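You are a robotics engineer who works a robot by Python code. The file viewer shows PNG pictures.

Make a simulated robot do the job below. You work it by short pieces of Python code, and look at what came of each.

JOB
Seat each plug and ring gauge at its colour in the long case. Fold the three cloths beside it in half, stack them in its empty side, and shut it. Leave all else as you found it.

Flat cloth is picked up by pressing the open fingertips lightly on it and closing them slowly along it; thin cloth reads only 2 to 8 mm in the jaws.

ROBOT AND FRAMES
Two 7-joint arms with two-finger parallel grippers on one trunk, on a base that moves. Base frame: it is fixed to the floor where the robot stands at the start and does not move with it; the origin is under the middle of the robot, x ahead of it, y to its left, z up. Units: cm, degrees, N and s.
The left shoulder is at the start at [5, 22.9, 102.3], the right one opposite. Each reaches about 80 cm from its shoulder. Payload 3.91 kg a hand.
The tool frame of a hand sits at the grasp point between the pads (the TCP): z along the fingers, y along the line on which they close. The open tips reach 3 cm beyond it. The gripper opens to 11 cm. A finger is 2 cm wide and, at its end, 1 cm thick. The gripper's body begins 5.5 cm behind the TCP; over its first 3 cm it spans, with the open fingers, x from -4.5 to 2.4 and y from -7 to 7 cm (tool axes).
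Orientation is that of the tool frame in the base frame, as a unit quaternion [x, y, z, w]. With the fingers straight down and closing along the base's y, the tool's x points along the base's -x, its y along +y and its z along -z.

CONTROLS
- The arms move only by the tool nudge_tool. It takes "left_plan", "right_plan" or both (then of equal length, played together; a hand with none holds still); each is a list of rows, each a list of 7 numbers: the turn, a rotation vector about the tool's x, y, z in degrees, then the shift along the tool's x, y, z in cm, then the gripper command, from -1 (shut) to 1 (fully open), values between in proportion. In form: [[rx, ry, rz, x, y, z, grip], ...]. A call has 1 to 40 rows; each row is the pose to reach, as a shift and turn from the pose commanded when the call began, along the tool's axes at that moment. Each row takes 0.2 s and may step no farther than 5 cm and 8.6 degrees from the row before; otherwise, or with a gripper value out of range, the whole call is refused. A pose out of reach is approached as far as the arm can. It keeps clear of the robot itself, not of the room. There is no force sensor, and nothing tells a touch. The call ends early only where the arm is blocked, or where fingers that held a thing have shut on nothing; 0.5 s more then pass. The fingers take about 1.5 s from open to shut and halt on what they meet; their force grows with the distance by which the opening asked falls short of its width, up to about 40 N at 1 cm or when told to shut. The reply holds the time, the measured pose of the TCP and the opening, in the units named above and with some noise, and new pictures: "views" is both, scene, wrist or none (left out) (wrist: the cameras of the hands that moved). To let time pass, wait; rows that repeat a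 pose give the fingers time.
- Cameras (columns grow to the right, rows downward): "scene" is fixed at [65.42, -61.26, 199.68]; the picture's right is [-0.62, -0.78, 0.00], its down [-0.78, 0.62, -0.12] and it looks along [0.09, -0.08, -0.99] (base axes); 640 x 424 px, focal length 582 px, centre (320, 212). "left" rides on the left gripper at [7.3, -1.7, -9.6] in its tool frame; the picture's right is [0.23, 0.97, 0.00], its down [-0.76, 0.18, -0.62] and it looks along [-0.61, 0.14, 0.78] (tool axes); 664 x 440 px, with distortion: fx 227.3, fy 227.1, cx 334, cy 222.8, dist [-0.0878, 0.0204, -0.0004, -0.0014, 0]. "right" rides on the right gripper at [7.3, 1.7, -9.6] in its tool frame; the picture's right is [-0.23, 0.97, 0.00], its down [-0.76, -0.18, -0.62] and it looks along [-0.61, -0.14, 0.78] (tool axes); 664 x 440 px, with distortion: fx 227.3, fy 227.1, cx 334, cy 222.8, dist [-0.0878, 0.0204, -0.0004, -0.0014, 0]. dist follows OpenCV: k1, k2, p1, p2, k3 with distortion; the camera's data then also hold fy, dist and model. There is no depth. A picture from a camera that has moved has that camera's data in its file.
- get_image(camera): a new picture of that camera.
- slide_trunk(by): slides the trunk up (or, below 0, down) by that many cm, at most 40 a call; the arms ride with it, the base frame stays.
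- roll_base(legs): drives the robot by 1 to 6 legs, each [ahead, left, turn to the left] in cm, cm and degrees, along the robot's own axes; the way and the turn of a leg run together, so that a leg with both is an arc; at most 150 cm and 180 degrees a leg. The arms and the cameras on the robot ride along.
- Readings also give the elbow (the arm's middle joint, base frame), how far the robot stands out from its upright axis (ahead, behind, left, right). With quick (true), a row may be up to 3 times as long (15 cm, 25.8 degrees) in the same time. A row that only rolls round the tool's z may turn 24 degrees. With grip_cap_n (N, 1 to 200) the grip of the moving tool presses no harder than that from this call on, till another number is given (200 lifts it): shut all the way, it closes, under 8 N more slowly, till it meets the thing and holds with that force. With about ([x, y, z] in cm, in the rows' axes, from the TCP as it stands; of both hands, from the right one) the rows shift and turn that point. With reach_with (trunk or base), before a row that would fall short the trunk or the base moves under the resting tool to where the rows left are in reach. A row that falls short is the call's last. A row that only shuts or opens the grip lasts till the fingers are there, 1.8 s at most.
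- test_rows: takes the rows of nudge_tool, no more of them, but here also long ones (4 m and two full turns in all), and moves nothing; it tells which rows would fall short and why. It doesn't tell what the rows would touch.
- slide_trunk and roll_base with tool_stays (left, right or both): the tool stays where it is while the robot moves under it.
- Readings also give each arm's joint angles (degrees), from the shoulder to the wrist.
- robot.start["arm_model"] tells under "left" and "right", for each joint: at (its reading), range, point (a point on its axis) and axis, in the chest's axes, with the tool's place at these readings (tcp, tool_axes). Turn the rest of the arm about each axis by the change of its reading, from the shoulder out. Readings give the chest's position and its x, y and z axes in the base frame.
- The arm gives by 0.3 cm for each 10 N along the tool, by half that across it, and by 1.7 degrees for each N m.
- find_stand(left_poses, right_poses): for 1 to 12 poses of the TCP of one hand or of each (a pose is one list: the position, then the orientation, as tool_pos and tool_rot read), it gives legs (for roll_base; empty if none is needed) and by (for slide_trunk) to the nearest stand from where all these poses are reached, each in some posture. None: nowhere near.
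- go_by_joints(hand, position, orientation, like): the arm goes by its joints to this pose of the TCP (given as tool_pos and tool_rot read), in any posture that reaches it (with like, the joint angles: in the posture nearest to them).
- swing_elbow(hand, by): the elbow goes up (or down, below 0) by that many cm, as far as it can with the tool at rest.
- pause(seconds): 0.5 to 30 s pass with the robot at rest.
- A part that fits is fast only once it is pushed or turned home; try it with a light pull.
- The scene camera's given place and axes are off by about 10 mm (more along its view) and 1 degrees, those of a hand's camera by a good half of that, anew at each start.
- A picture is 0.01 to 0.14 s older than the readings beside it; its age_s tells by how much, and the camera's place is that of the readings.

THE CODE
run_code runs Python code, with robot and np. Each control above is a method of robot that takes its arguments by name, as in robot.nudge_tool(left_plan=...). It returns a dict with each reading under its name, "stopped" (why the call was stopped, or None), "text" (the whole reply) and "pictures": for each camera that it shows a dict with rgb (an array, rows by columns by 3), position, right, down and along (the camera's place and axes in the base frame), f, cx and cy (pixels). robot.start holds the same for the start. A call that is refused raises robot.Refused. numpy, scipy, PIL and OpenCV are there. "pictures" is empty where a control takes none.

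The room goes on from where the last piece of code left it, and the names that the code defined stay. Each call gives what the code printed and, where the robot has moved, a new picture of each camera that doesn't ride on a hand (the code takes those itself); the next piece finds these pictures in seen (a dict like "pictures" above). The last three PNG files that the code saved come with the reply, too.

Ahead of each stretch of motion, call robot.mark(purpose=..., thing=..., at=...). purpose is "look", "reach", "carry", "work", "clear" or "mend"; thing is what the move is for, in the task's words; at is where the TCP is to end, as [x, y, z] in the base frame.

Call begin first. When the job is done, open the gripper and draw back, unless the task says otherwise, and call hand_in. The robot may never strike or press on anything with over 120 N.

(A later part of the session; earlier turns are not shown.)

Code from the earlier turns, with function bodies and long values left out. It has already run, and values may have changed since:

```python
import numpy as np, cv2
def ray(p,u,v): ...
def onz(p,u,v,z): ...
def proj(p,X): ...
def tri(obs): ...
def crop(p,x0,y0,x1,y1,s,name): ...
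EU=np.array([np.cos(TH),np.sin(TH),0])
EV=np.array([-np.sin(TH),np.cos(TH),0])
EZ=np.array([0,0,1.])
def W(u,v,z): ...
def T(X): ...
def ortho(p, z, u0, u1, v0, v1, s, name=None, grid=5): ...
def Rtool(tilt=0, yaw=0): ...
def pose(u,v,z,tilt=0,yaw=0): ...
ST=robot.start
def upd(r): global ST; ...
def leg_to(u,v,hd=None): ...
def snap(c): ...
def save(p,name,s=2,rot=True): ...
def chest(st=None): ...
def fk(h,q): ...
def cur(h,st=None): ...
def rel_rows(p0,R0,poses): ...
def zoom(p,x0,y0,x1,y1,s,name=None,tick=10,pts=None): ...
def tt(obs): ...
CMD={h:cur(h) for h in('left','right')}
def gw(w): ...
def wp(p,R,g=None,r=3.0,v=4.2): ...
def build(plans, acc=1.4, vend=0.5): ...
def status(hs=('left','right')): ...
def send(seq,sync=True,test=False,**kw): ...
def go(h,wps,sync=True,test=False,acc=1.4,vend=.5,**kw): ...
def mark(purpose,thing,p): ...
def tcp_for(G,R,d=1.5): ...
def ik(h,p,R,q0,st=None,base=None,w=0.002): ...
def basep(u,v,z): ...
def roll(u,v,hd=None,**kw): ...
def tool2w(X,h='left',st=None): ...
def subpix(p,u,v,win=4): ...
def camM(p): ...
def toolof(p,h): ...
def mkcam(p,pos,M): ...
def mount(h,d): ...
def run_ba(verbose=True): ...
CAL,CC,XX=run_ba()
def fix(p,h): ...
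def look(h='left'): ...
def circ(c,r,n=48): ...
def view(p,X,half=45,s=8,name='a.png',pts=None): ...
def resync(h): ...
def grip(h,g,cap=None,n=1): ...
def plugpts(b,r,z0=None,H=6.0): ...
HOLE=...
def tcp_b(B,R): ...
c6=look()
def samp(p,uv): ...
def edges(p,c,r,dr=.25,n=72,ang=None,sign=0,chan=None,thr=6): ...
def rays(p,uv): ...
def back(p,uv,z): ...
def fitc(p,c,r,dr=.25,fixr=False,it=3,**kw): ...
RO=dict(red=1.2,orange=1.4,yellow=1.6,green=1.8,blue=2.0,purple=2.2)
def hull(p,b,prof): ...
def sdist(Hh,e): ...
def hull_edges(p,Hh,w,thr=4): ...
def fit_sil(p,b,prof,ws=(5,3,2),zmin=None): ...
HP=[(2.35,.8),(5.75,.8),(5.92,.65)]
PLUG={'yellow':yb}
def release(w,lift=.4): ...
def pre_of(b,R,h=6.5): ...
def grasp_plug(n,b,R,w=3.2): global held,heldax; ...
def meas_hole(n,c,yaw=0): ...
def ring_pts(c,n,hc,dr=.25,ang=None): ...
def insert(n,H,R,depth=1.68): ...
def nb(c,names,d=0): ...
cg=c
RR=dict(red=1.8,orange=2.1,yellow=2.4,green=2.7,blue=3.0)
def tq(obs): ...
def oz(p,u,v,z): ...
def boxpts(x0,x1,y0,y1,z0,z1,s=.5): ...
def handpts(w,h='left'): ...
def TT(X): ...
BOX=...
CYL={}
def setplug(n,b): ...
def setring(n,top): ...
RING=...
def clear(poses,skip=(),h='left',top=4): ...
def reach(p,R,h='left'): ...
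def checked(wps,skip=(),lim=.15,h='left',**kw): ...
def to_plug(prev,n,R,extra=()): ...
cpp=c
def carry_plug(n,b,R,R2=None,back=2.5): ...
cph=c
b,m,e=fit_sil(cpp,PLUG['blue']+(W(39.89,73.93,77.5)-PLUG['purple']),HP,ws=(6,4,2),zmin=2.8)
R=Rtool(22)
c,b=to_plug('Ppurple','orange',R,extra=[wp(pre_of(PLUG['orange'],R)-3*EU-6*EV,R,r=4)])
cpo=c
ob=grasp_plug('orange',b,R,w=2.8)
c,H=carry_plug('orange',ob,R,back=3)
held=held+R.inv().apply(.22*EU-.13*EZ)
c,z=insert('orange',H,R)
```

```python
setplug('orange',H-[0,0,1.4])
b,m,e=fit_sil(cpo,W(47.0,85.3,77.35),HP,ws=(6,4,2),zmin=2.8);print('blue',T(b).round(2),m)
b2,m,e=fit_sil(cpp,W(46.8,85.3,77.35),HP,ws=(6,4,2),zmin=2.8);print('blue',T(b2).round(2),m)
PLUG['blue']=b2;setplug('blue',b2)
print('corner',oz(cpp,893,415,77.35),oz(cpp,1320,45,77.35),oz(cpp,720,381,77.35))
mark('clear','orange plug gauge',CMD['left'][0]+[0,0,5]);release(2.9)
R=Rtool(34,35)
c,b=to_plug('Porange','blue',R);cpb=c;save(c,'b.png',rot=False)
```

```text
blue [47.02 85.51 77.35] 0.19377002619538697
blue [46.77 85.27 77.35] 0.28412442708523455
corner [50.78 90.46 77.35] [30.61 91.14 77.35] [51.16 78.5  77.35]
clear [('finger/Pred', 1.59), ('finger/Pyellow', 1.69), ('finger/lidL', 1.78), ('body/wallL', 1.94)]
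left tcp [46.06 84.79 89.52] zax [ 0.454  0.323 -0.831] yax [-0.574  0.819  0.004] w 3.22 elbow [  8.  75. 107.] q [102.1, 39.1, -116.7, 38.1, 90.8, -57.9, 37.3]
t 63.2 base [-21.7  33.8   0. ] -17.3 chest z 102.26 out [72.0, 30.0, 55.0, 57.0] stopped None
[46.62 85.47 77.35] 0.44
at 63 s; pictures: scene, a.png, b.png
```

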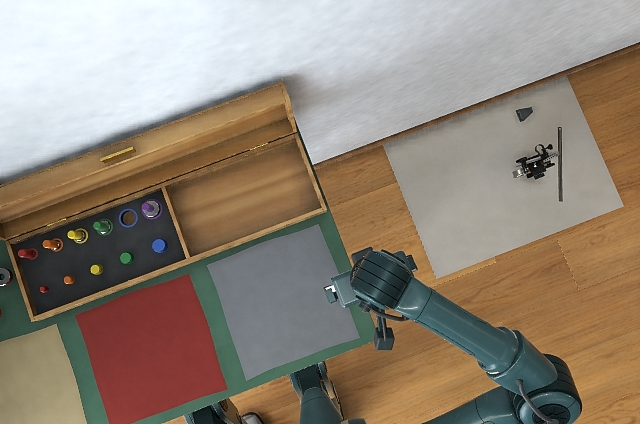

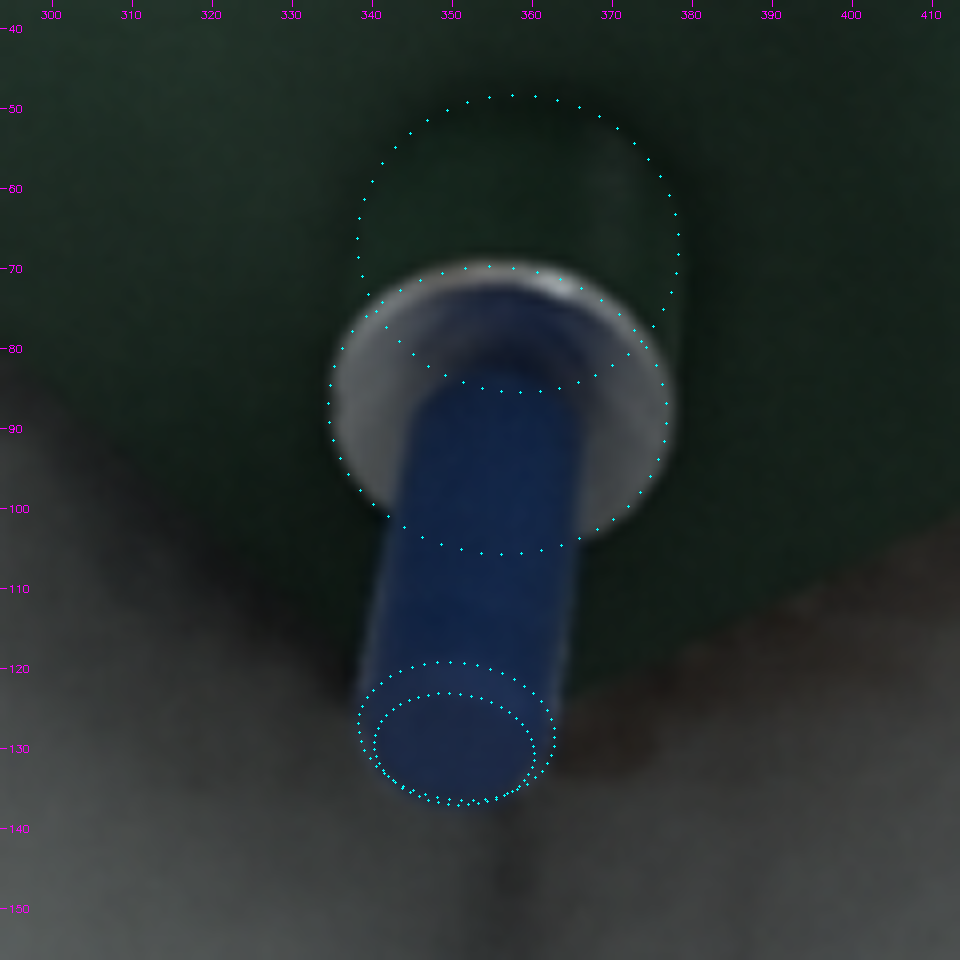

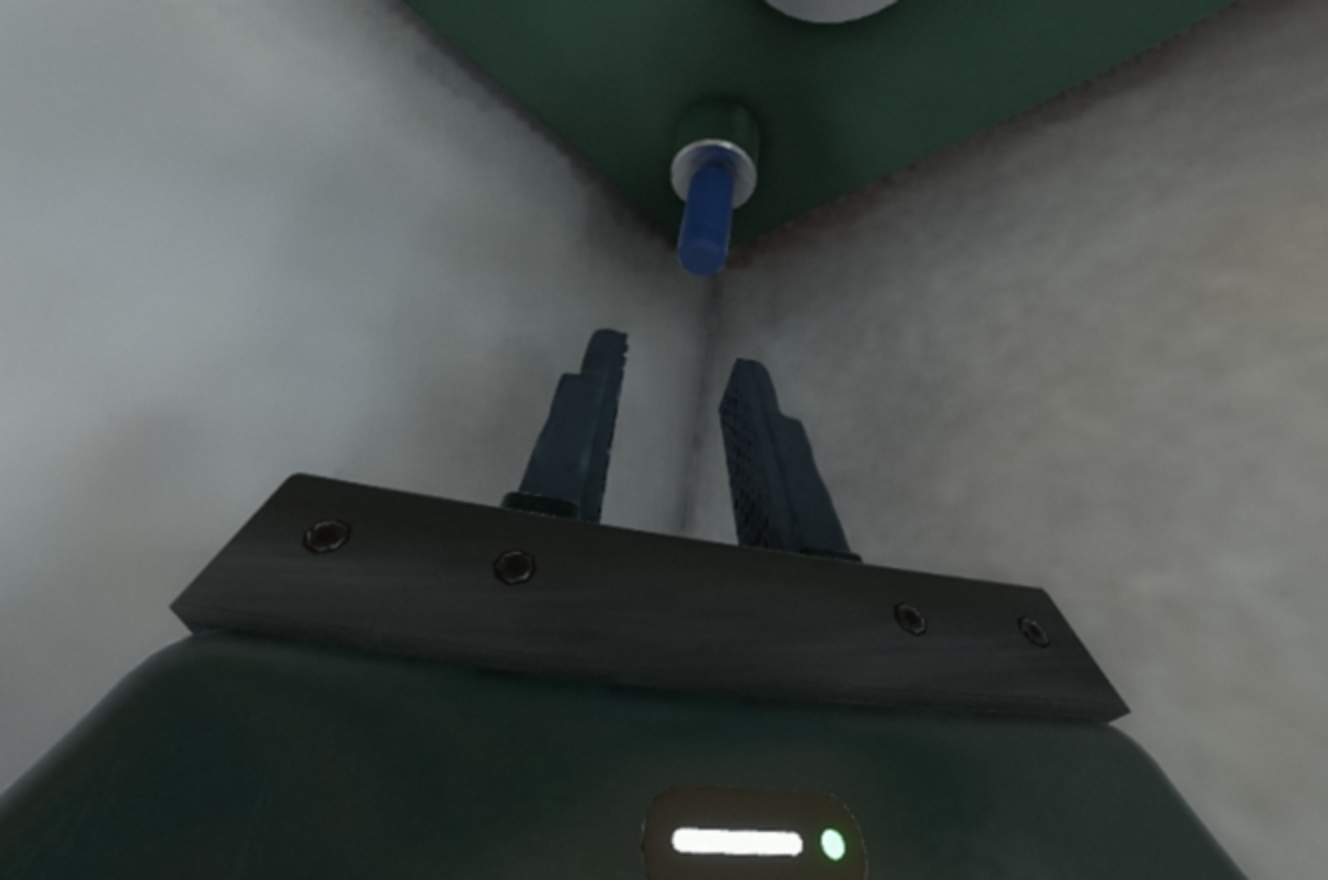

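```python
o=fitc(c,b+[0,0,2.2],1.48,.25,ang=np.arange(60,370,4));print(T(o[0]).round(2),o[1],o[3])
b=np.r_[(o[0][:2]+b[:2])/2,77.35]
g=tcp_for(b+[0,0,4.45],R)
checked([wp(g+[0,0,4.5],R,gw(3.3),r=2),wp(g,R,gw(3.2),v=2)],skip=('Pblue',))
c=resync('left');b2,m,e=fit_sil(c,b,HP,ws=(4,2),zmin=2.6)
lo=c['tR'].inv().apply(b2+[0,0,4.45]-c['tp']);print(T(b).round(2),'at grasp',T(b2).round(2),round(m,2),'in tool',lo.round(2))
assert abs(lo[1])<.2
grip('left',-1,25);c2=resync('left');print(ST['left_grip_width'])
held=c2['tR'].inv().apply(b-c2['tp']);held[1]=0;heldax=c2['tR'].inv().apply(EZ);print(held)
def bright(p,g=2.0): q=dict(p);q['rgb']=(255*(p['rgb']/255.)**(1/g)).astype('u1');return q
view(bright(c2,1.6),b+[0,0,3],60,8,pts=plugpts(c2['tp']+c2['tR'].apply(held),1.5,H=5.92));
```

```text
[46.58 85.47 79.55] 1.5264085670951062 0.00870837146650616
clear [('body/wallL', 1.75), ('finger/wallB', 2.04), ('finger/wallL', 2.12), ('finger/table', 2.5)]
[46.6  85.47 77.35] at grasp [46.93 85.65 77.35] 0.1 in tool [-0.25 -0.09  1.68]
1.54
[2.54644731 0.         5.16498083]
at 66 s; pictures: scene, a.png
```

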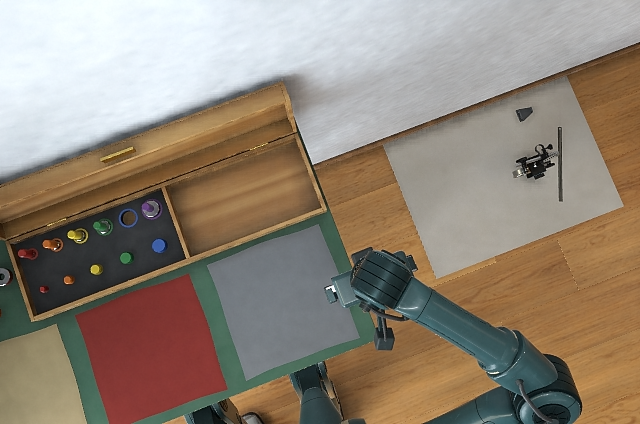

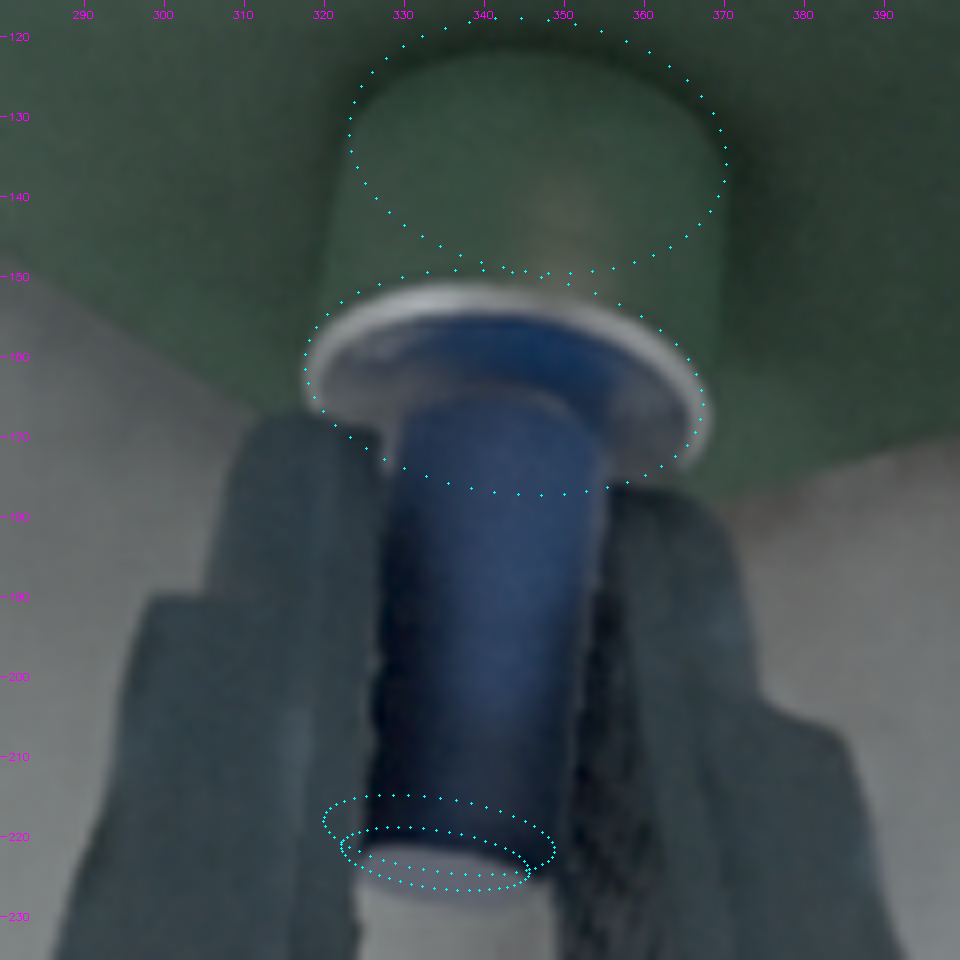

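```python
fw=np.cos(np.radians(35))*EU+np.sin(np.radians(35))*EV
held=held+R.inv().apply(.15*fw+.07*EZ);del CYL['Pblue']
R2=Rtool(34,0);H=HOLE['blue']
mark('carry','blue plug gauge',tcp_b(H-[0,0,1.4],R2))
checked([wp(tcp_b(b+[0,0,4]-.5*fw,R),R,r=1.5,v=2.5),wp(tcp_b(b+[0,0,9]-5*fw,R),R,r=3),wp(tcp_b(H+[0,0,6.7]-1.5*EU,R2),R2,r=2.5),wp(tcp_b(H+[0,0,1.0],R2),R2,v=2.5)])
c=resync('left');H=meas_hole('blue',c);cbh=c;status(['left']);save(c,'b.png',rot=False)
o=fitc(c,H,RO['blue'],.2,ang=np.arange(60,300,4));print(T(o[0]).round(2),o[1]/RO['blue'])
```

```text
clear [('body/wallL', 1.85), ('finger/Ppurple', 2.5), ('finger/Pgreen', 2.51), ('finger/wallB', 2.79)]
hole [41.82 40.24 79.8 ] 55 0.017 plug end [41.45 40.09 80.77] axis [ 0.007 -0.     1.   ]
left tcp [40.52 40.13 86.47] zax [ 0.557 -0.001 -0.83 ] yax [0.002 1.    0.   ] w 1.54 elbow [ 12.  63. 110.] q [105.4, 16.2, -113.8, 78.6, 76.1, -58.9, 69.9]
t 70.4 base [-21.7  33.8   0. ] -17.3 chest z 102.29 out [65.0, 30.0, 37.0, 57.0] stopped None
[41.88 40.26 79.8 ] 1.027218970805075
at 70 s; pictures: scene, a.png, b.png
```

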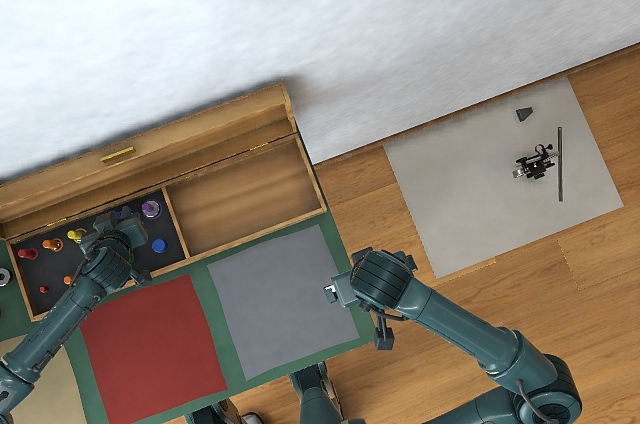

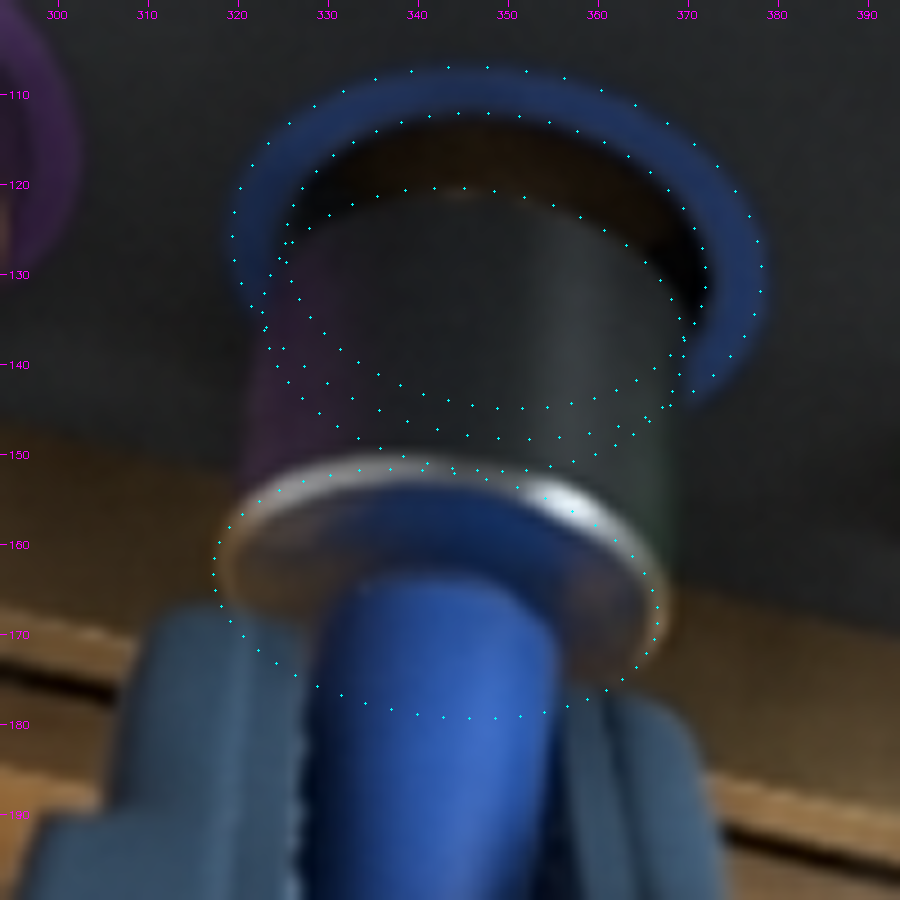

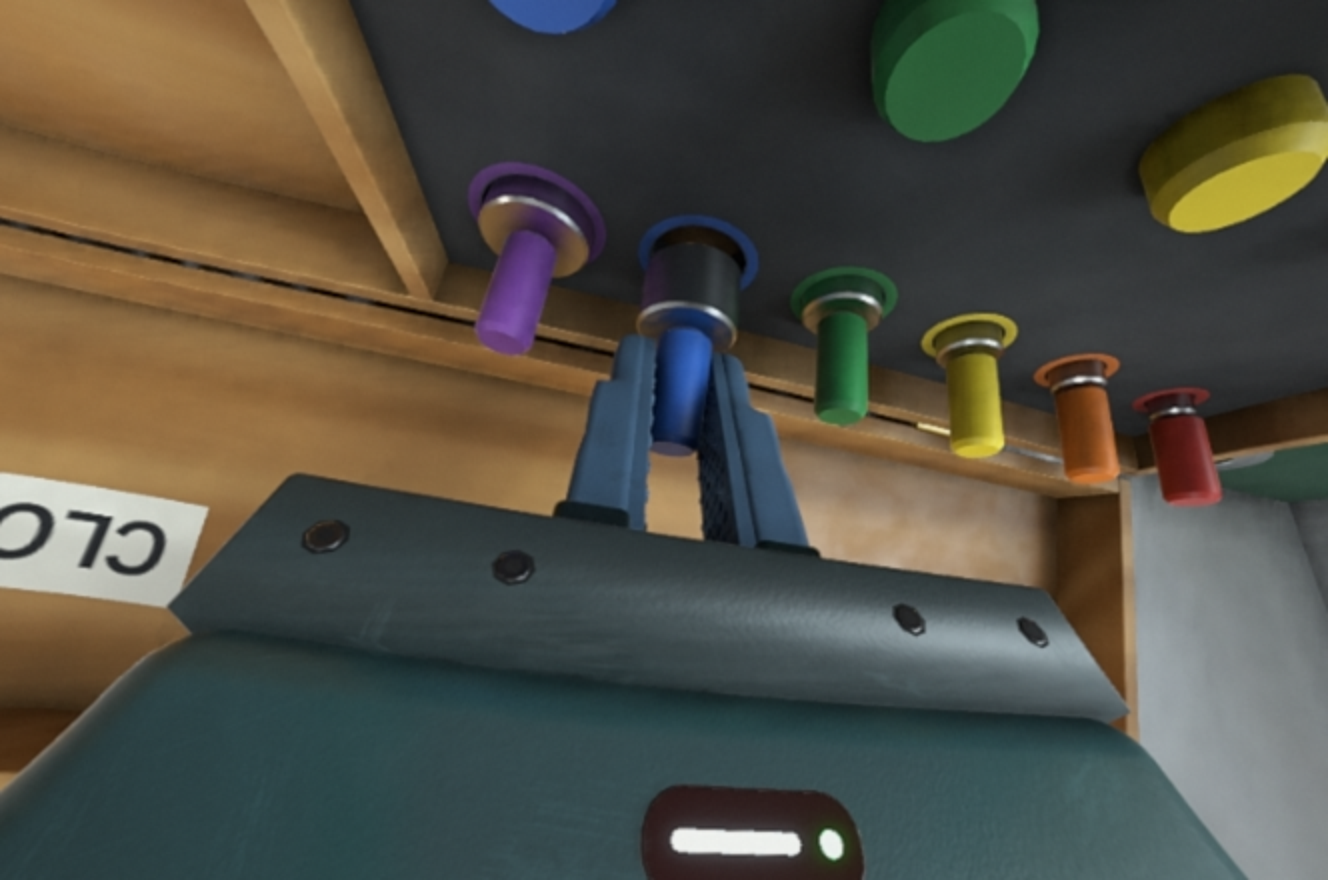

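```python
def hrow(c,names,z=79.8,d=0,ang=np.arange(100,260,4)):
    out={}
    for n in names:
        h=HOLE[n]+d;h=onz(c,*proj(c,h)[0],z)
        o=fitc(c,h,RO[n],.25,fixr=True,ang=ang)
        if o: out[n]=T(o[0]);print(' ',n,T(o[0]).round(2),len(o[2]),round(o[3],3),end=';')
    print();return out
HOLE['yellow']=W(41.55,50.62,79.8);HOLE['green']=W(41.53,45.4,79.8);HOLE['purple']=W(41.5,34.95,79.8);HOLE['red']=W(41.6,61.05,79.8)
for z in(79.8,79.9,80.0):
    o=hrow(cbh,['purple','blue','green','yellow'],z,.3*EU+.08*EV);print(z,o['green'][1]-o['purple'][1])
o=hrow(cg,['purple','blue','green','yellow'],79.8,-.05*EU);print(o['green'][1]-o['purple'][1],o['yellow'][1]-o['blue'][1])
o=hrow(cph,['purple','blue','green'],79.8);print(o['green'][1]-o['purple'][1])
```

```text
purple [41.7  34.91 79.8 ] 40 0.008;  blue [41.82 40.25 79.8 ] 40 0.011;  green [41.95 45.66 79.8 ] 40 0.02;  yellow [42.1  51.04 79.8 ] 40 0.026;
79.8 10.75556230519561
  purple [41.61 34.94 79.9 ] 40 0.005;  blue [41.73 40.23 79.9 ] 40 0.009;  green [41.85 45.59 79.9 ] 40 0.017;  yellow [42.01 50.89 79.9 ] 40 0.029;
79.9 10.65258491012979
  purple [41.52 34.97 80.  ] 40 0.004;  blue [41.63 40.22 80.  ] 40 0.006;  green [41.75 45.53 80.  ] 40 0.012;  yellow [41.91 50.77 80.  ] 40 0.029;
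80.0 10.552672580810807
  purple [41.35 34.87 79.8 ] 40 0.003;  blue [41.45 40.13 79.8 ] 40 0.004;  green [41.55 45.42 79.8 ] 40 0.008;  yellow [41.64 50.74 79.8 ] 40 0.008;
10.552000462303774 10.610357913092763
  purple [41.55 35.01 79.8 ] 40 0.011;  blue [41.66 40.36 79.8 ] 40 0.014;  green [41.76 45.75 79.8 ] 40 0.014;
10.741608311745864
at 70 s; pictures: none, as the robot has not moved
```

```python
held=held+R2.inv().apply(-.05*EU-.04*EZ)
H=W(41.69,40.23,79.94)
c,z=insert('blue',H,R2);cbi=c;save(c,'b.png',rot=False)
```

```text
left off [0.01 0.03 0.36] 0.12
plug end [41.73 40.23 78.57] rel hole [ 0.04  0.   -1.37]
at 72 s; pictures: scene, a.png, b.png
```

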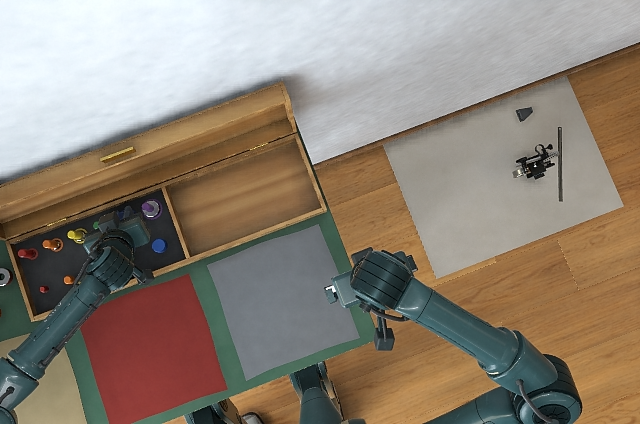

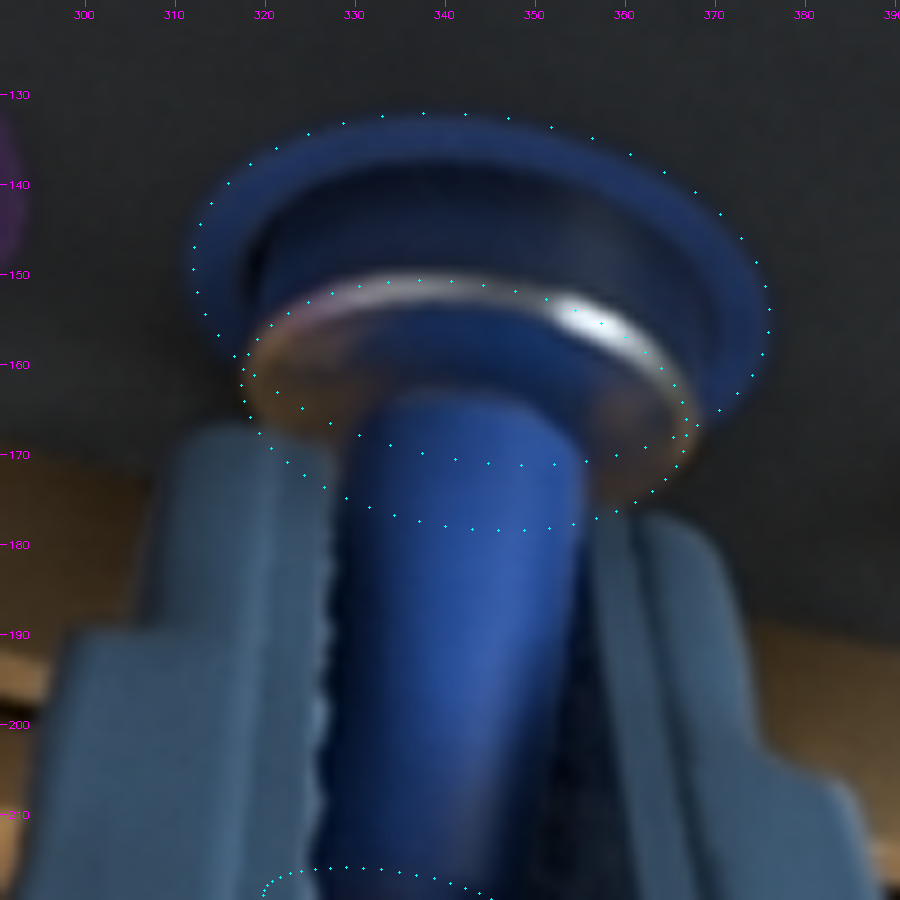

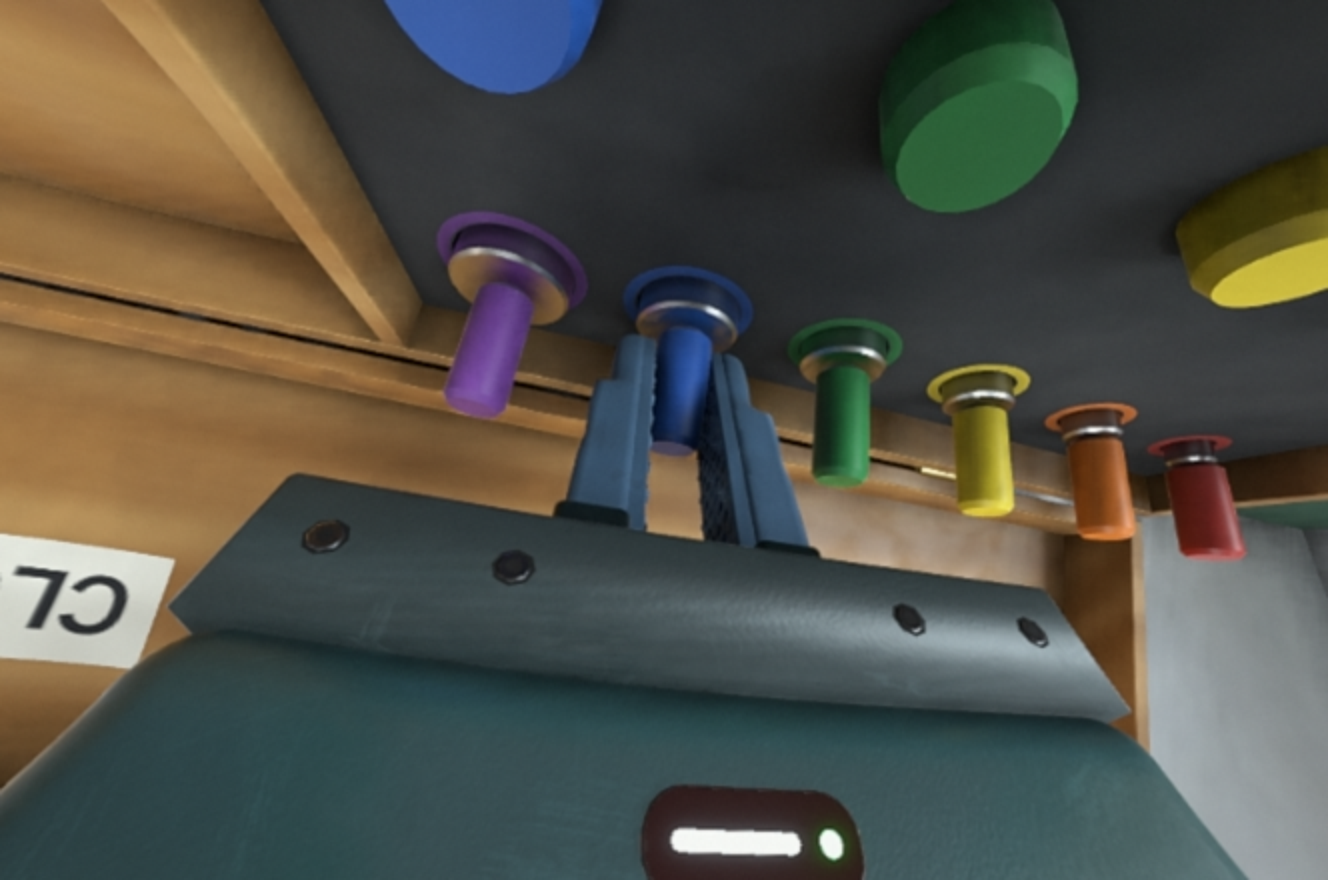

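```python
HB=H;setplug('blue',H-[0,0,1.5])
def ftop(c,u,v,z,r): return fitc(c,onz(c,u/2,v/2,z),r,.2)
for z in(81.2,81.4):
    for nm,cc,u,v,r in[('cg yel',cg,953,95,.8),('cg ora',cg,1165,175,.6),('cbh gre',cbh,953,88,1.0),('cbi gre',cbi,980,152,1.0),('cbh yel',cbh,1243,190,.8),('c6 yel',c6,422,270,.8),('c6 gre',c6,266,237,1.0)]:
        o=ftop(cc,u,v,z,r)
        print(z,nm,T(o[0]).round(2),round(o[1],2),round(o[3],3))
PGR=dict(red=.62,orange=.82,yellow=1.02,green=1.22,blue=1.42)
def pegprof(n): return [(0,PGR[n]),(1.1,PGR[n]),(1.45,PGR[n]-.2)]
PEG=dict(red=W(33.95,60.6,79.8),orange=W(33.85,55.45,79.8),yellow=W(33.8,49.65,79.8),green=W(33.7,43.15,79.8),blue=W(33.6,36.1,79.8))
pp=lambda n,b:[circ(b+[0,0,z],r) for z,r in pegprof(n)]
pts=[]
for n in('orange','yellow','red'):
    b,m,e=fit_sil(cg,PEG[n],pegprof(n),ws=(6,4,2));print('cg',n,T(b).round(2),round(m,2));pts+=pp(n,b)
zoom(cg,430,0,664,140,5,'a.png',pts=proj(cg,np.vstack(pts)))
for n in PEG:
    if n!='red':
        b,m,e=fit_sil(c6,PEG[n],pegprof(n),ws=(6,4,2));print('c6',n,T(b).round(2),round(m,2))
    b,m,e=fit_sil(CC['S'],PEG[n],pegprof(n),ws=(3,2));print('S',n,T(b).round(2),round(m,2))
```

```text
81.2 cg yel [33.73 49.77 81.2 ] 0.9 0.007
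81.2 cg ora [33.82 55.99 81.2 ] 0.7 0.005
81.2 cbh gre [33.99 43.28 81.2 ] 1.13 0.004
81.2 cbi gre [34.06 43.35 81.2 ] 1.15 0.005
81.2 cbh yel [34.11 50.32 81.2 ] 0.93 0.006
81.2 c6 yel [33.39 49.44 81.2 ] 1.11 0.025
81.2 c6 gre [33.3  42.91 81.2 ] 1.32 0.027
81.4 cg yel [33.69 49.67 81.4 ] 0.89 0.007
81.4 cg ora [33.78 55.78 81.4 ] 0.69 0.005
81.4 cbh gre [33.9  43.18 81.4 ] 1.11 0.004
81.4 cbi gre [33.95 43.22 81.4 ] 1.12 0.004
81.4 cbh yel [34.01 50.06 81.4 ] 0.91 0.006
81.4 c6 yel [33.21 49.55 81.4 ] 1.11 0.024
81.4 c6 gre [33.13 43.13 81.4 ] 1.32 0.033
cg orange [33.72 55.71 79.8 ] 0.46
cg yellow [33.63 49.71 79.8 ] 0.51
cg red [33.87 61.2  79.8 ] 0.25
S red [33.78 60.26 79.8 ] 0.26
c6 orange [33.65 55.29 79.8 ] 0.42
S orange [33.7  54.97 79.8 ] 0.26
c6 yellow [33.52 49.34 79.8 ] 0.45
S yellow [33.68 49.06 79.8 ] 0.23
c6 green [33.33 42.89 79.8 ] 0.34
S green [33.67 42.88 79.8 ] 0.52
c6 blue [33.2  35.82 79.8 ] 0.5
S blue [33.49 35.36 79.8 ] 0.19
at 72 s; pictures: a.png
```

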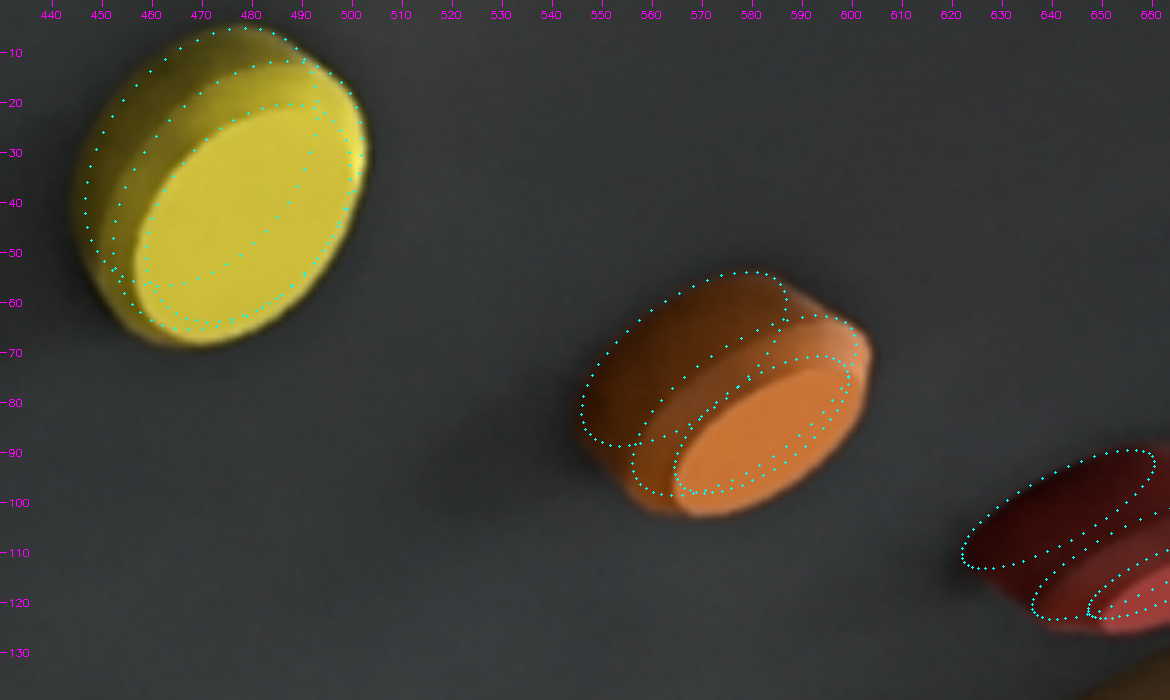

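```python
PGR=dict(red=.7,orange=.9,yellow=1.1,green=1.3,blue=1.5)
def pegprof(n): return [(0,PGR[n]),(1.1,PGR[n]),(1.5,PGR[n]-.2)]
PEG=dict(red=W(33.95,60.8,79.8),orange=W(33.85,55.55,79.8),yellow=W(33.75,49.7,79.8),green=W(33.75,43.2,79.85),blue=W(33.65,36.1,79.9))
for n in RING:
    for cc in(cpp,):
        o=fitc(cc,RING[n]-[0,0,.15]-.1*EU,RR[n],.4)
        if o and len(o[2])>30:
            i=fitc(cc,o[0],PGR[n]+.12,.2);print(n,T(o[0]).round(2),round(o[1],2),len(o[2]),round(o[3],3),'bore',round(i[1],2))
            if len(o[2])>60: RING[n]=o[0]
    RING[n][2]=78.85;setring(n,RING[n])
def ring_tcp(bottom,R): return tcp_for(np.array(bottom)+[0,0,1.15],R,2.4)
BOX['front']=(28.1,29.1,0.3,64.8,77,81.6)
saveC=dict(CYL)
for n in PEG: t=T(PEG[n]);CYL['G'+n]=[(t[0],t[1],PGR[n],79.8,81.3)]
saveC=dict(CYL)
for n in ['blue','green','yellow','orange','red']:
    print(n)
    for y in(-45,-30,-15,0,15,30,45,60):
        R=Rtool(16,y);g=ring_tcp(RING[n]-[0,0,1.5],R);g2=ring_tcp(PEG[n],R)
        print('  ',y,reach(g+[0,0,5],R),clear([(g+[0,0,z],R,gw(2*RR[n]+1.3)) for z in(0,3,7)],skip=('R'+n,'table'),top=2),'|',reach(g2,R),clear([(g2+[0,0,z],R,gw(2*RR[n]+.7)) for z in(0,2,6)],skip=('R'+n,'insert'),top=2))
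    setring(n,PEG[n]+[0,0,1.5])
CYL.clear();CYL.update(saveC)
```

```text
red [39.2  68.87 78.85] 1.77 72 0.017 bore 0.72
orange [32.99 73.83 78.85] 2.08 32 0.004 bore 0.87
yellow [46.36 72.63 78.85] 2.38 63 0.014 bore 1.07
green [31.02 83.56 78.85] 2.78 36 0.011 bore 1.32
blue [39.78 81.38 78.85] 3.0 72 0.011 bore 1.48
blue
   -45 60.3 [('cam/wallL', -1.1), ('wrist/wallL', -0.15)] | 49.3 [('finger/front', 0.63), ('finger/div', 0.73)]
   -30 58.9 [('body/wallL', 1.19), ('wrist/wallL', 1.26)] | 48.8 [('finger/div', 0.27), ('finger/front', 1.13)]
   -15 57.7 [('body/wallL', 2.21), ('finger/Rorange', 2.7)] | 48.8 [('finger/div', 0.11), ('finger/Ggreen', 1.32)]
   0 56.8 [('finger/Rorange', 3.5), ('body/wallL', 3.72)] | 49.2 [('finger/div', 0.25), ('finger/Ggreen', 1.45)]
   15 56.3 [('finger/Rgreen', 3.39), ('finger/Ryellow', 3.85)] | 50.1 [('finger/div', 0.09), ('finger/Ggreen', 1.31)]
   30 56.3 [('finger/Rgreen', 2.19), ('finger/Ryellow', 3.63)] | 51.2 [('finger/div', 0.24), ('finger/front', 1.13)]
   45 56.7 [('finger/Rgreen', 1.35), ('finger/Ryellow', 3.32)] | 52.6 [('finger/front', 0.63), ('finger/div', 0.68)]
   60 57.5 [('finger/Rgreen', 1.15), ('finger/Ryellow', 3.28)] | 54.1 [('finger/front', 0.19), ('finger/div', 1.16)]
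green
   -45 54.4 [('cam/wallL', -3.37), ('wrist/wallL', -2.41)] | 47.5 [('finger/front', 0.86), ('finger/Rblue', 0.96)]
   -30 52.9 [('body/wallL', -1.08), ('wrist/wallL', -1.0)] | 46.9 [('finger/Rblue', 0.17), ('finger/front', 1.26)]
   -15 51.7 [('body/wallL', -0.05), ('wrist/wallL', 0.65)] | 46.6 [('finger/Rblue', -0.1), ('finger/Gyellow', 1.2)]
   0 50.6 [('body/wallL', 1.45), ('finger/wallL', 2.05)] | 46.9 [('finger/Rblue', 0.05), ('finger/Gyellow', 1.35)]
   15 50.0 [('body/wallL', 1.61), ('finger/wallL', 2.08)] | 47.5 [('finger/Rblue', -0.09), ('finger/Gyellow', 1.2)]
   30 49.8 [('body/wallL', 2.14), ('finger/wallL', 2.44)] | 48.5 [('finger/Rblue', 0.23), ('finger/front', 1.26)]
   45 50.1 [('body/wallL', 3.0), ('finger/wallL', 3.12)] | 49.8 [('finger/front', 0.86), ('finger/Rblue', 1.01)]
   60 50.7 [('finger/wallL', 3.9), ('body/wallL', 4.14)] | 51.3 [('finger/front', 0.55), ('finger/Ggreen', 1.75)]
yellow
   -45 62.7 [('body/wallB', 1.19), ('finger/wallB', 1.52)] | 46.8 [('finger/Rgreen', 0.87), ('finger/front', 0.89)]
   -30 61.4 [('finger/Rred', 2.0), ('finger/wallB', 2.24)] | 45.9 [('finger/Rgreen', 0.14), ('finger/Gorange', 1.22)]
   -15 60.5 [('body/wallB', 2.7), ('body/lidL', 2.76)] | 45.5 [('finger/Rgreen', -0.11), ('finger/Gorange', 1.05)]
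   0 59.8 [('body/lidtop', 2.4), ('body/lidL', 2.43)] | 45.5 [('finger/Rgreen', 0.05), ('finger/Gorange', 1.2)]
   15 59.6 [('body/lidtop', 1.87), ('body/lidL', 2.06)] | 45.9 [('finger/Rgreen', -0.1), ('finger/Gorange', 1.04)]
   30 59.9 [('body/lidtop', 1.0), ('body/lidL', 1.18)] | 46.8 [('finger/Rgreen', 0.15), ('finger/Ggreen', 1.34)]
   45 60.5 [('body/lidL', -0.08), ('body/lidtop', 0.05)] | 47.9 [('finger/Rgreen', 0.82), ('finger/front', 0.89)]
   60 61.5 [('body/lidL', -0.45), ('body/lidtop', -0.24)] | 49.3 [('finger/front', 0.78), ('finger/Gyellow', 1.65)]
orange
   -45 51.1 [('finger/Rred', 5.18), ('finger/leftw', 5.71)] | 46.9 [('finger/Ryellow', 0.64), ('finger/front', 1.08)]
   -30 49.7 [('finger/Rred', 4.89), ('finger/leftw', 5.13)] | 45.9 [('finger/Ryellow', -0.01), ('finger/Gred', 1.08)]
   -15 48.6 [('finger/Rred', 4.13), ('finger/leftw', 4.82)] | 45.3 [('finger/Ryellow', -0.15), ('finger/Gred', 0.96)]
   0 47.8 [('finger/Rred', 3.2), ('finger/leftw', 4.82)] | 45.1 [('finger/Ryellow', 0.0), ('finger/Gred', 1.1)]
   15 47.5 [('finger/Rred', 2.46), ('finger/leftw', 4.43)] | 45.3 [('finger/Ryellow', -0.16), ('finger/Gred', 0.93)]
   30 47.6 [('finger/Rred', 2.1), ('finger/leftw', 4.35)] | 46.0 [('finger/Ryellow', 0.08), ('finger/Gred', 1.2)]
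   45 48.1 [('finger/Rred', 2.23), ('body/leftw', 4.36)] | 47.1 [('finger/Ryellow', 0.7), ('finger/front', 1.08)]
   60 49.0 [('finger/Rred', 1.84), ('cam/front', 4.24)] | 48.4 [('finger/front', 0.88), ('finger/Ryellow', 1.52)]
red
   -45 54.8 [('finger/leftw', 0.87), ('finger/insert', 1.73)] | 47.7 [('finger/leftw', -0.07), ('finger/Rorange', 0.49)]
   -30 53.5 [('finger/leftw', 0.34), ('finger/insert', 1.35)] | 46.5 [('finger/leftw', -0.27), ('finger/Rorange', -0.08)]
   -15 52.5 [('finger/leftw', 0.06), ('finger/insert', 1.13)] | 45.7 [('finger/leftw', -0.33), ('finger/Rorange', -0.15)]
   0 52.0 [('finger/leftw', 0.07), ('finger/insert', 0.88)] | 45.4 [('finger/leftw', -0.15), ('finger/Rorange', 0.0)]
   15 51.8 [('finger/leftw', -0.27), ('finger/insert', 0.62)] | 45.4 [('finger/leftw', -0.33), ('finger/Rorange', -0.17)]
   30 52.1 [('finger/leftw', -0.3), ('finger/insert', 0.65)] | 46.0 [('finger/leftw', -0.29), ('finger/Rorange', 0.01)]
   45 52.8 [('finger/leftw', -0.13), ('finger/insert', 0.98)] | 46.9 [('finger/leftw', -0.02), ('finger/Rorange', 0.57)]
   60 53.9 [('finger/leftw', 0.4), ('body/Pred', 1.16)] | 48.1 [('finger/leftw', 0.45), ('finger/front', 1.1)]
at 72 s; pictures: none, as the robot has not moved
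```

```python
def to_ring(prev,n,R,up=6.5,back=2.0,extra=(),h=5.5):
    g=ring_tcp(RING[n]-[0,0,1.5],R);pre=g+[0,0,h];p,R0=CMD['left']
    mark('reach',n+' ring gauge',g)
    w=2*RR[n]+1.4
    checked([wp(p+[0,0,up]-back*EU,R0,r=3)]+list(extra)+[wp(pre+[0,0,3]-2.5*EV,R,gw(w),r=3),wp(pre,R,gw(w))],skip=(prev,))
    c=resync('left');status(['left'])
    o=fitc(c,RING[n],RR[n],.45);o=fitc(c,o[0],o[1],.2);print('ring',T(o[0]).round(2),round(o[1],3),len(o[2]),round(o[3],3))
    view(c,o[0],65,7,pts=[circ(o[0],o[1]),circ(o[0],PGR[n]+.08),circ(o[0]-[0,0,1.5],RR[n])]);return c,o[0]
mark('clear','blue plug gauge',CMD['left'][0]+[0,0,5]);release(2.9)
R=Rtool(16,30)
c,top=to_ring('Pblue','blue',R,up=6,back=3,extra=[wp(ring_tcp(W(36,62,85.5),Rtool(22,15)),Rtool(22,15),gw(5.5),r=8)]);crb=c;save(c,'b.png',rot=False)
```

```text
clear [('finger/Pgreen', 1.64), ('finger/Ppurple', 1.77), ('finger/Pred', 2.73), ('finger/insert', 2.81)]
left tcp [39.14 81.12 86.3 ] zax [ 0.239  0.137 -0.961] yax [-0.499  0.867 -0.001] w 7.37 elbow [  5.  78. 107.] q [104.4, 47.6, -115.3, 53.6, 97.4, -70.9, 34.8]
t 75.8 base [-21.7  33.8   0. ] -17.3 chest z 102.29 out [66.0, 30.0, 52.0, 57.0] stopped None
ring [39.66 81.4  78.85] 3.007 72 0.011
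at 76 s; pictures: scene, a.png, b.png
```

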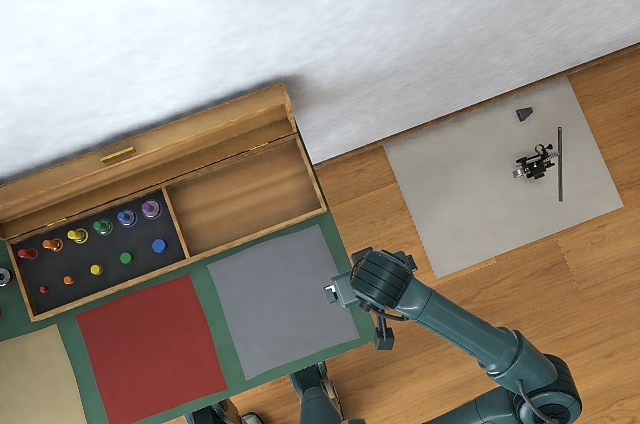

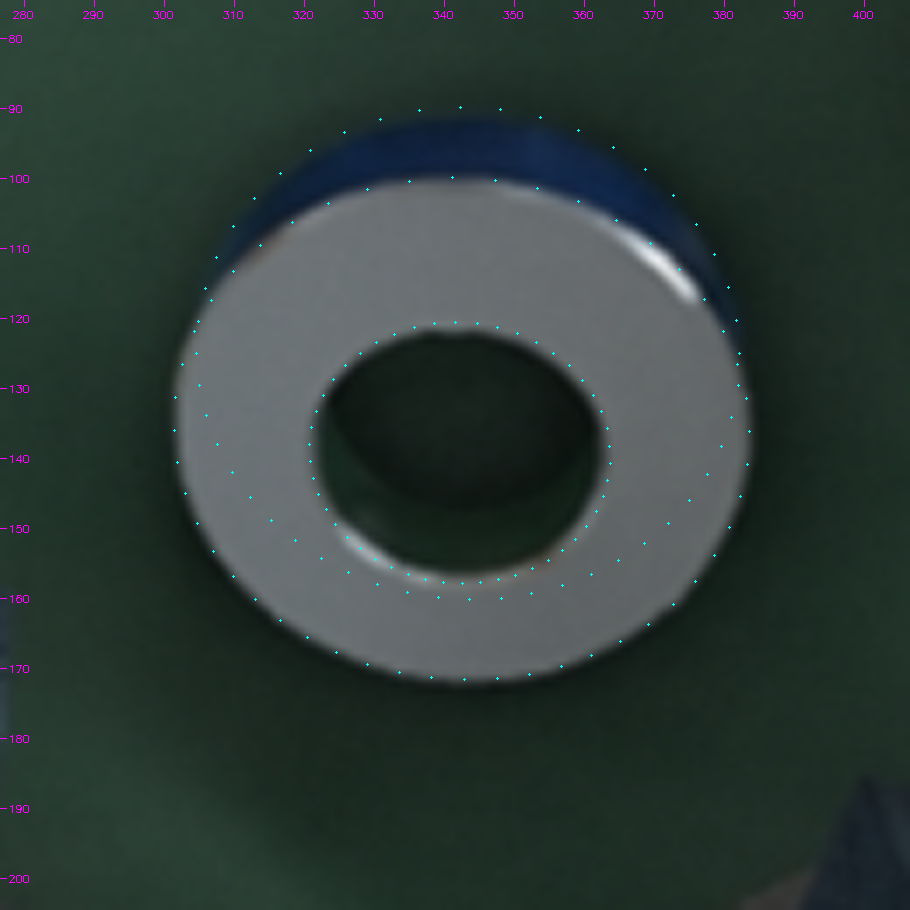

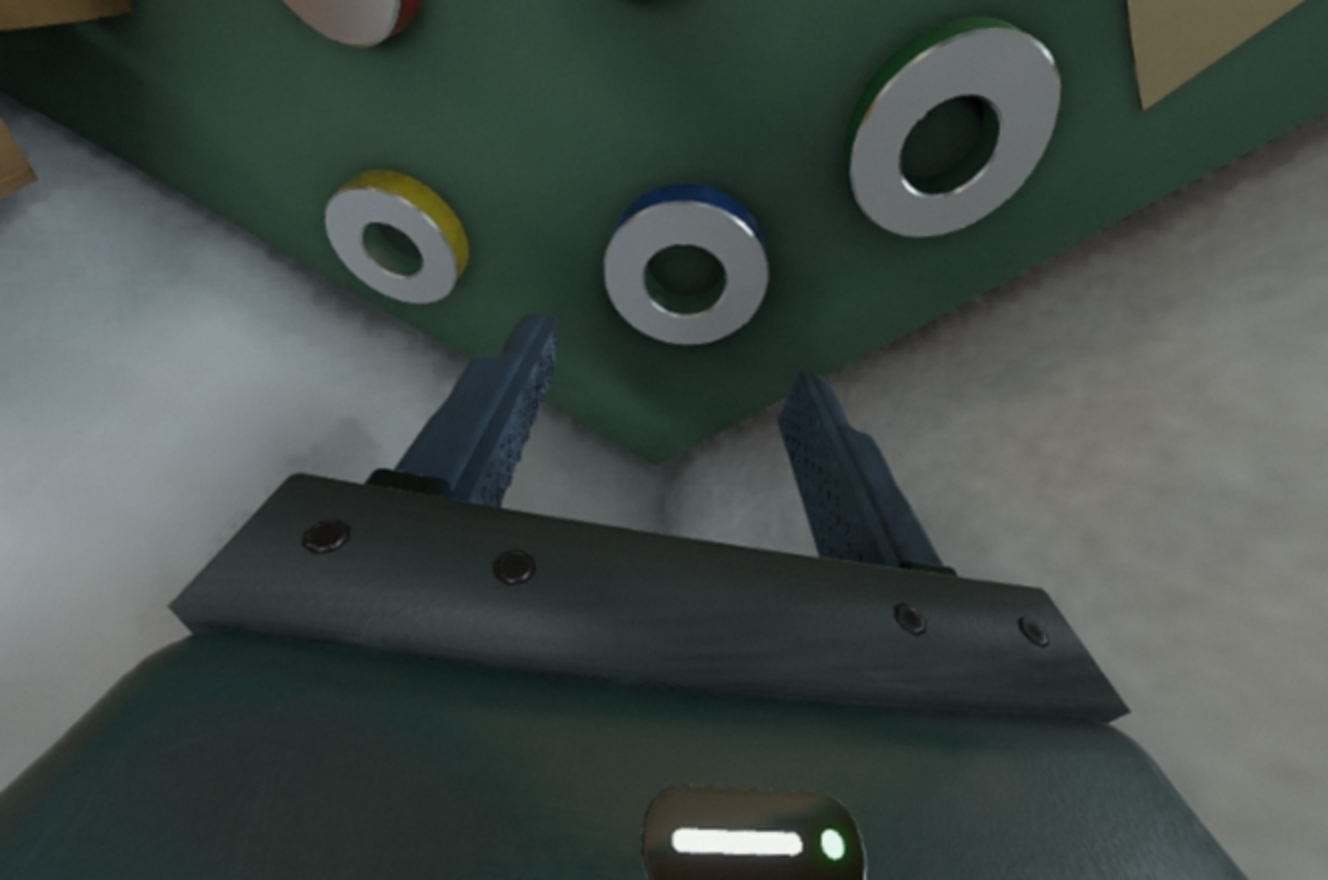

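```python
def ring_in_hand(c,top,n,yaw):
    ang=np.r_[np.arange(-55,56,4),np.arange(125,236,4)]+yaw
    o=fitc(c,top,RR[n],.3,ang=ang);i=fitc(c,o[0],PGR[n]+.03,.15)
    print('ring',T(o[0]).round(2),round(o[1],3),round(o[3],3),'bore',T(i[0]).round(2),round(i[1],3));return o[0],o[1]
def grasp_ring(n,top,R,yaw):
    global held,heldax
    g=ring_tcp(top-[0,0,1.5],R);p=CMD['left'][0];w=2*RR[n]+1.3
    checked([wp(np.r_[g[:2],min(p[2],g[2]+3.5)],R,gw(w),r=2),wp(g,R,gw(w-.1),v=1.8)],skip=('R'+n,'table'))
    c=resync('left');t,r=ring_in_hand(c,top,n,yaw)
    lo=c['tR'].inv().apply(t-c['tp']);print('in tool',lo.round(2));assert abs(lo[1])<.25
    grip('left',-1,30);c2=resync('left');print('width',ST['left_grip_width'])
    t,r=ring_in_hand(c2,t,n,yaw)
    held=c2['tR'].inv().apply(t-[0,0,1.45]-c2['tp']);heldax=c2['tR'].inv().apply(EZ);print('held',held.round(2))
    view(c2,t,65,7,name='b.png',pts=[circ(t,r),circ(t-[0,0,1.45],r)]);del CYL['R'+n]
    return t-[0,0,1.45]
def carry_ring(n,b,R,R2,hov=6.0,via=()):
    Pg=PEG[n];mark('carry',n+' ring gauge',tcp_b(Pg,R2))
    checked([wp(tcp_b(b+[0,0,3],R),R,r=1.5,v=2.5)]+(list(via) or [wp(tcp_b(b+[0,0,9.5]-2*EV,R),R,r=4)])+[wp(tcp_b(Pg+[0,0,1.5+hov],R2),R2)],skip=('table',))
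    c=resync('left');status(['left'])
    o=fitc(c,Pg+[0,0,1.5],PGR[n]-.2,.3);print('peg top',T(o[0]).round(2),round(o[1],3),round(o[3],3))
    bb,m,e=fit_sil(c,Pg,pegprof(n),ws=(6,4,2));print('peg sil',T(bb).round(2),round(m,2))
    B=c['tp']+c['tR'].apply(held)
    view(c,Pg+[0,0,4],70,7,pts=pp(n,bb)+[circ(B+c['tR'].apply(heldax)*1.45,RR[n])]);return c,bb
b=grasp_ring('blue',top,R,30)
R2=Rtool(16,45)
c,Pg=carry_ring('blue',b,R,R2,hov=6.5,via=[wp(tcp_b(b+[0,0,10]-3*EU-3*EV,R),R,r=4)]);save(c,'c.png',rot=False)
```

```text
clear [('finger/Rgreen', 2.1), ('finger/Ryellow', 3.76), ('body/wallL', 4.37), ('finger/wallL', 4.4)]
ring [39.76 81.43 78.85] 3.034 0.012 bore [39.8  81.42 78.85] 1.521
in tool [-0.14  0.01  2.19]
width 5.77
ring [39.74 81.47 78.85] 3.037 0.005 bore [39.79 81.49 78.85] 1.534
held [0.25 0.04 3.58]
clear [('finger/Rgreen', 4.01), ('body/wallL', 4.41), ('finger/Pred', 5.57), ('finger/Porange', 5.66)]
left tcp [33.04 35.49 91.45] zax [ 0.194  0.193 -0.962] yax [-0.704  0.71   0.001] w 5.77 elbow [ 12.  56. 113.] q [112.0, 2.8, -111.2, 67.1, 102.7, -85.3, 104.5]
t 82.1 base [-21.7  33.8   0. ] -17.3 chest z 102.3 out [59.0, 30.0, 30.0, 57.0] stopped None
peg top [33.72 36.04 81.4 ] 1.289 0.013
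peg sil [33.68 36.02 79.9 ] 0.2
at 82 s; pictures: scene, b.png, a.png, c.png
```

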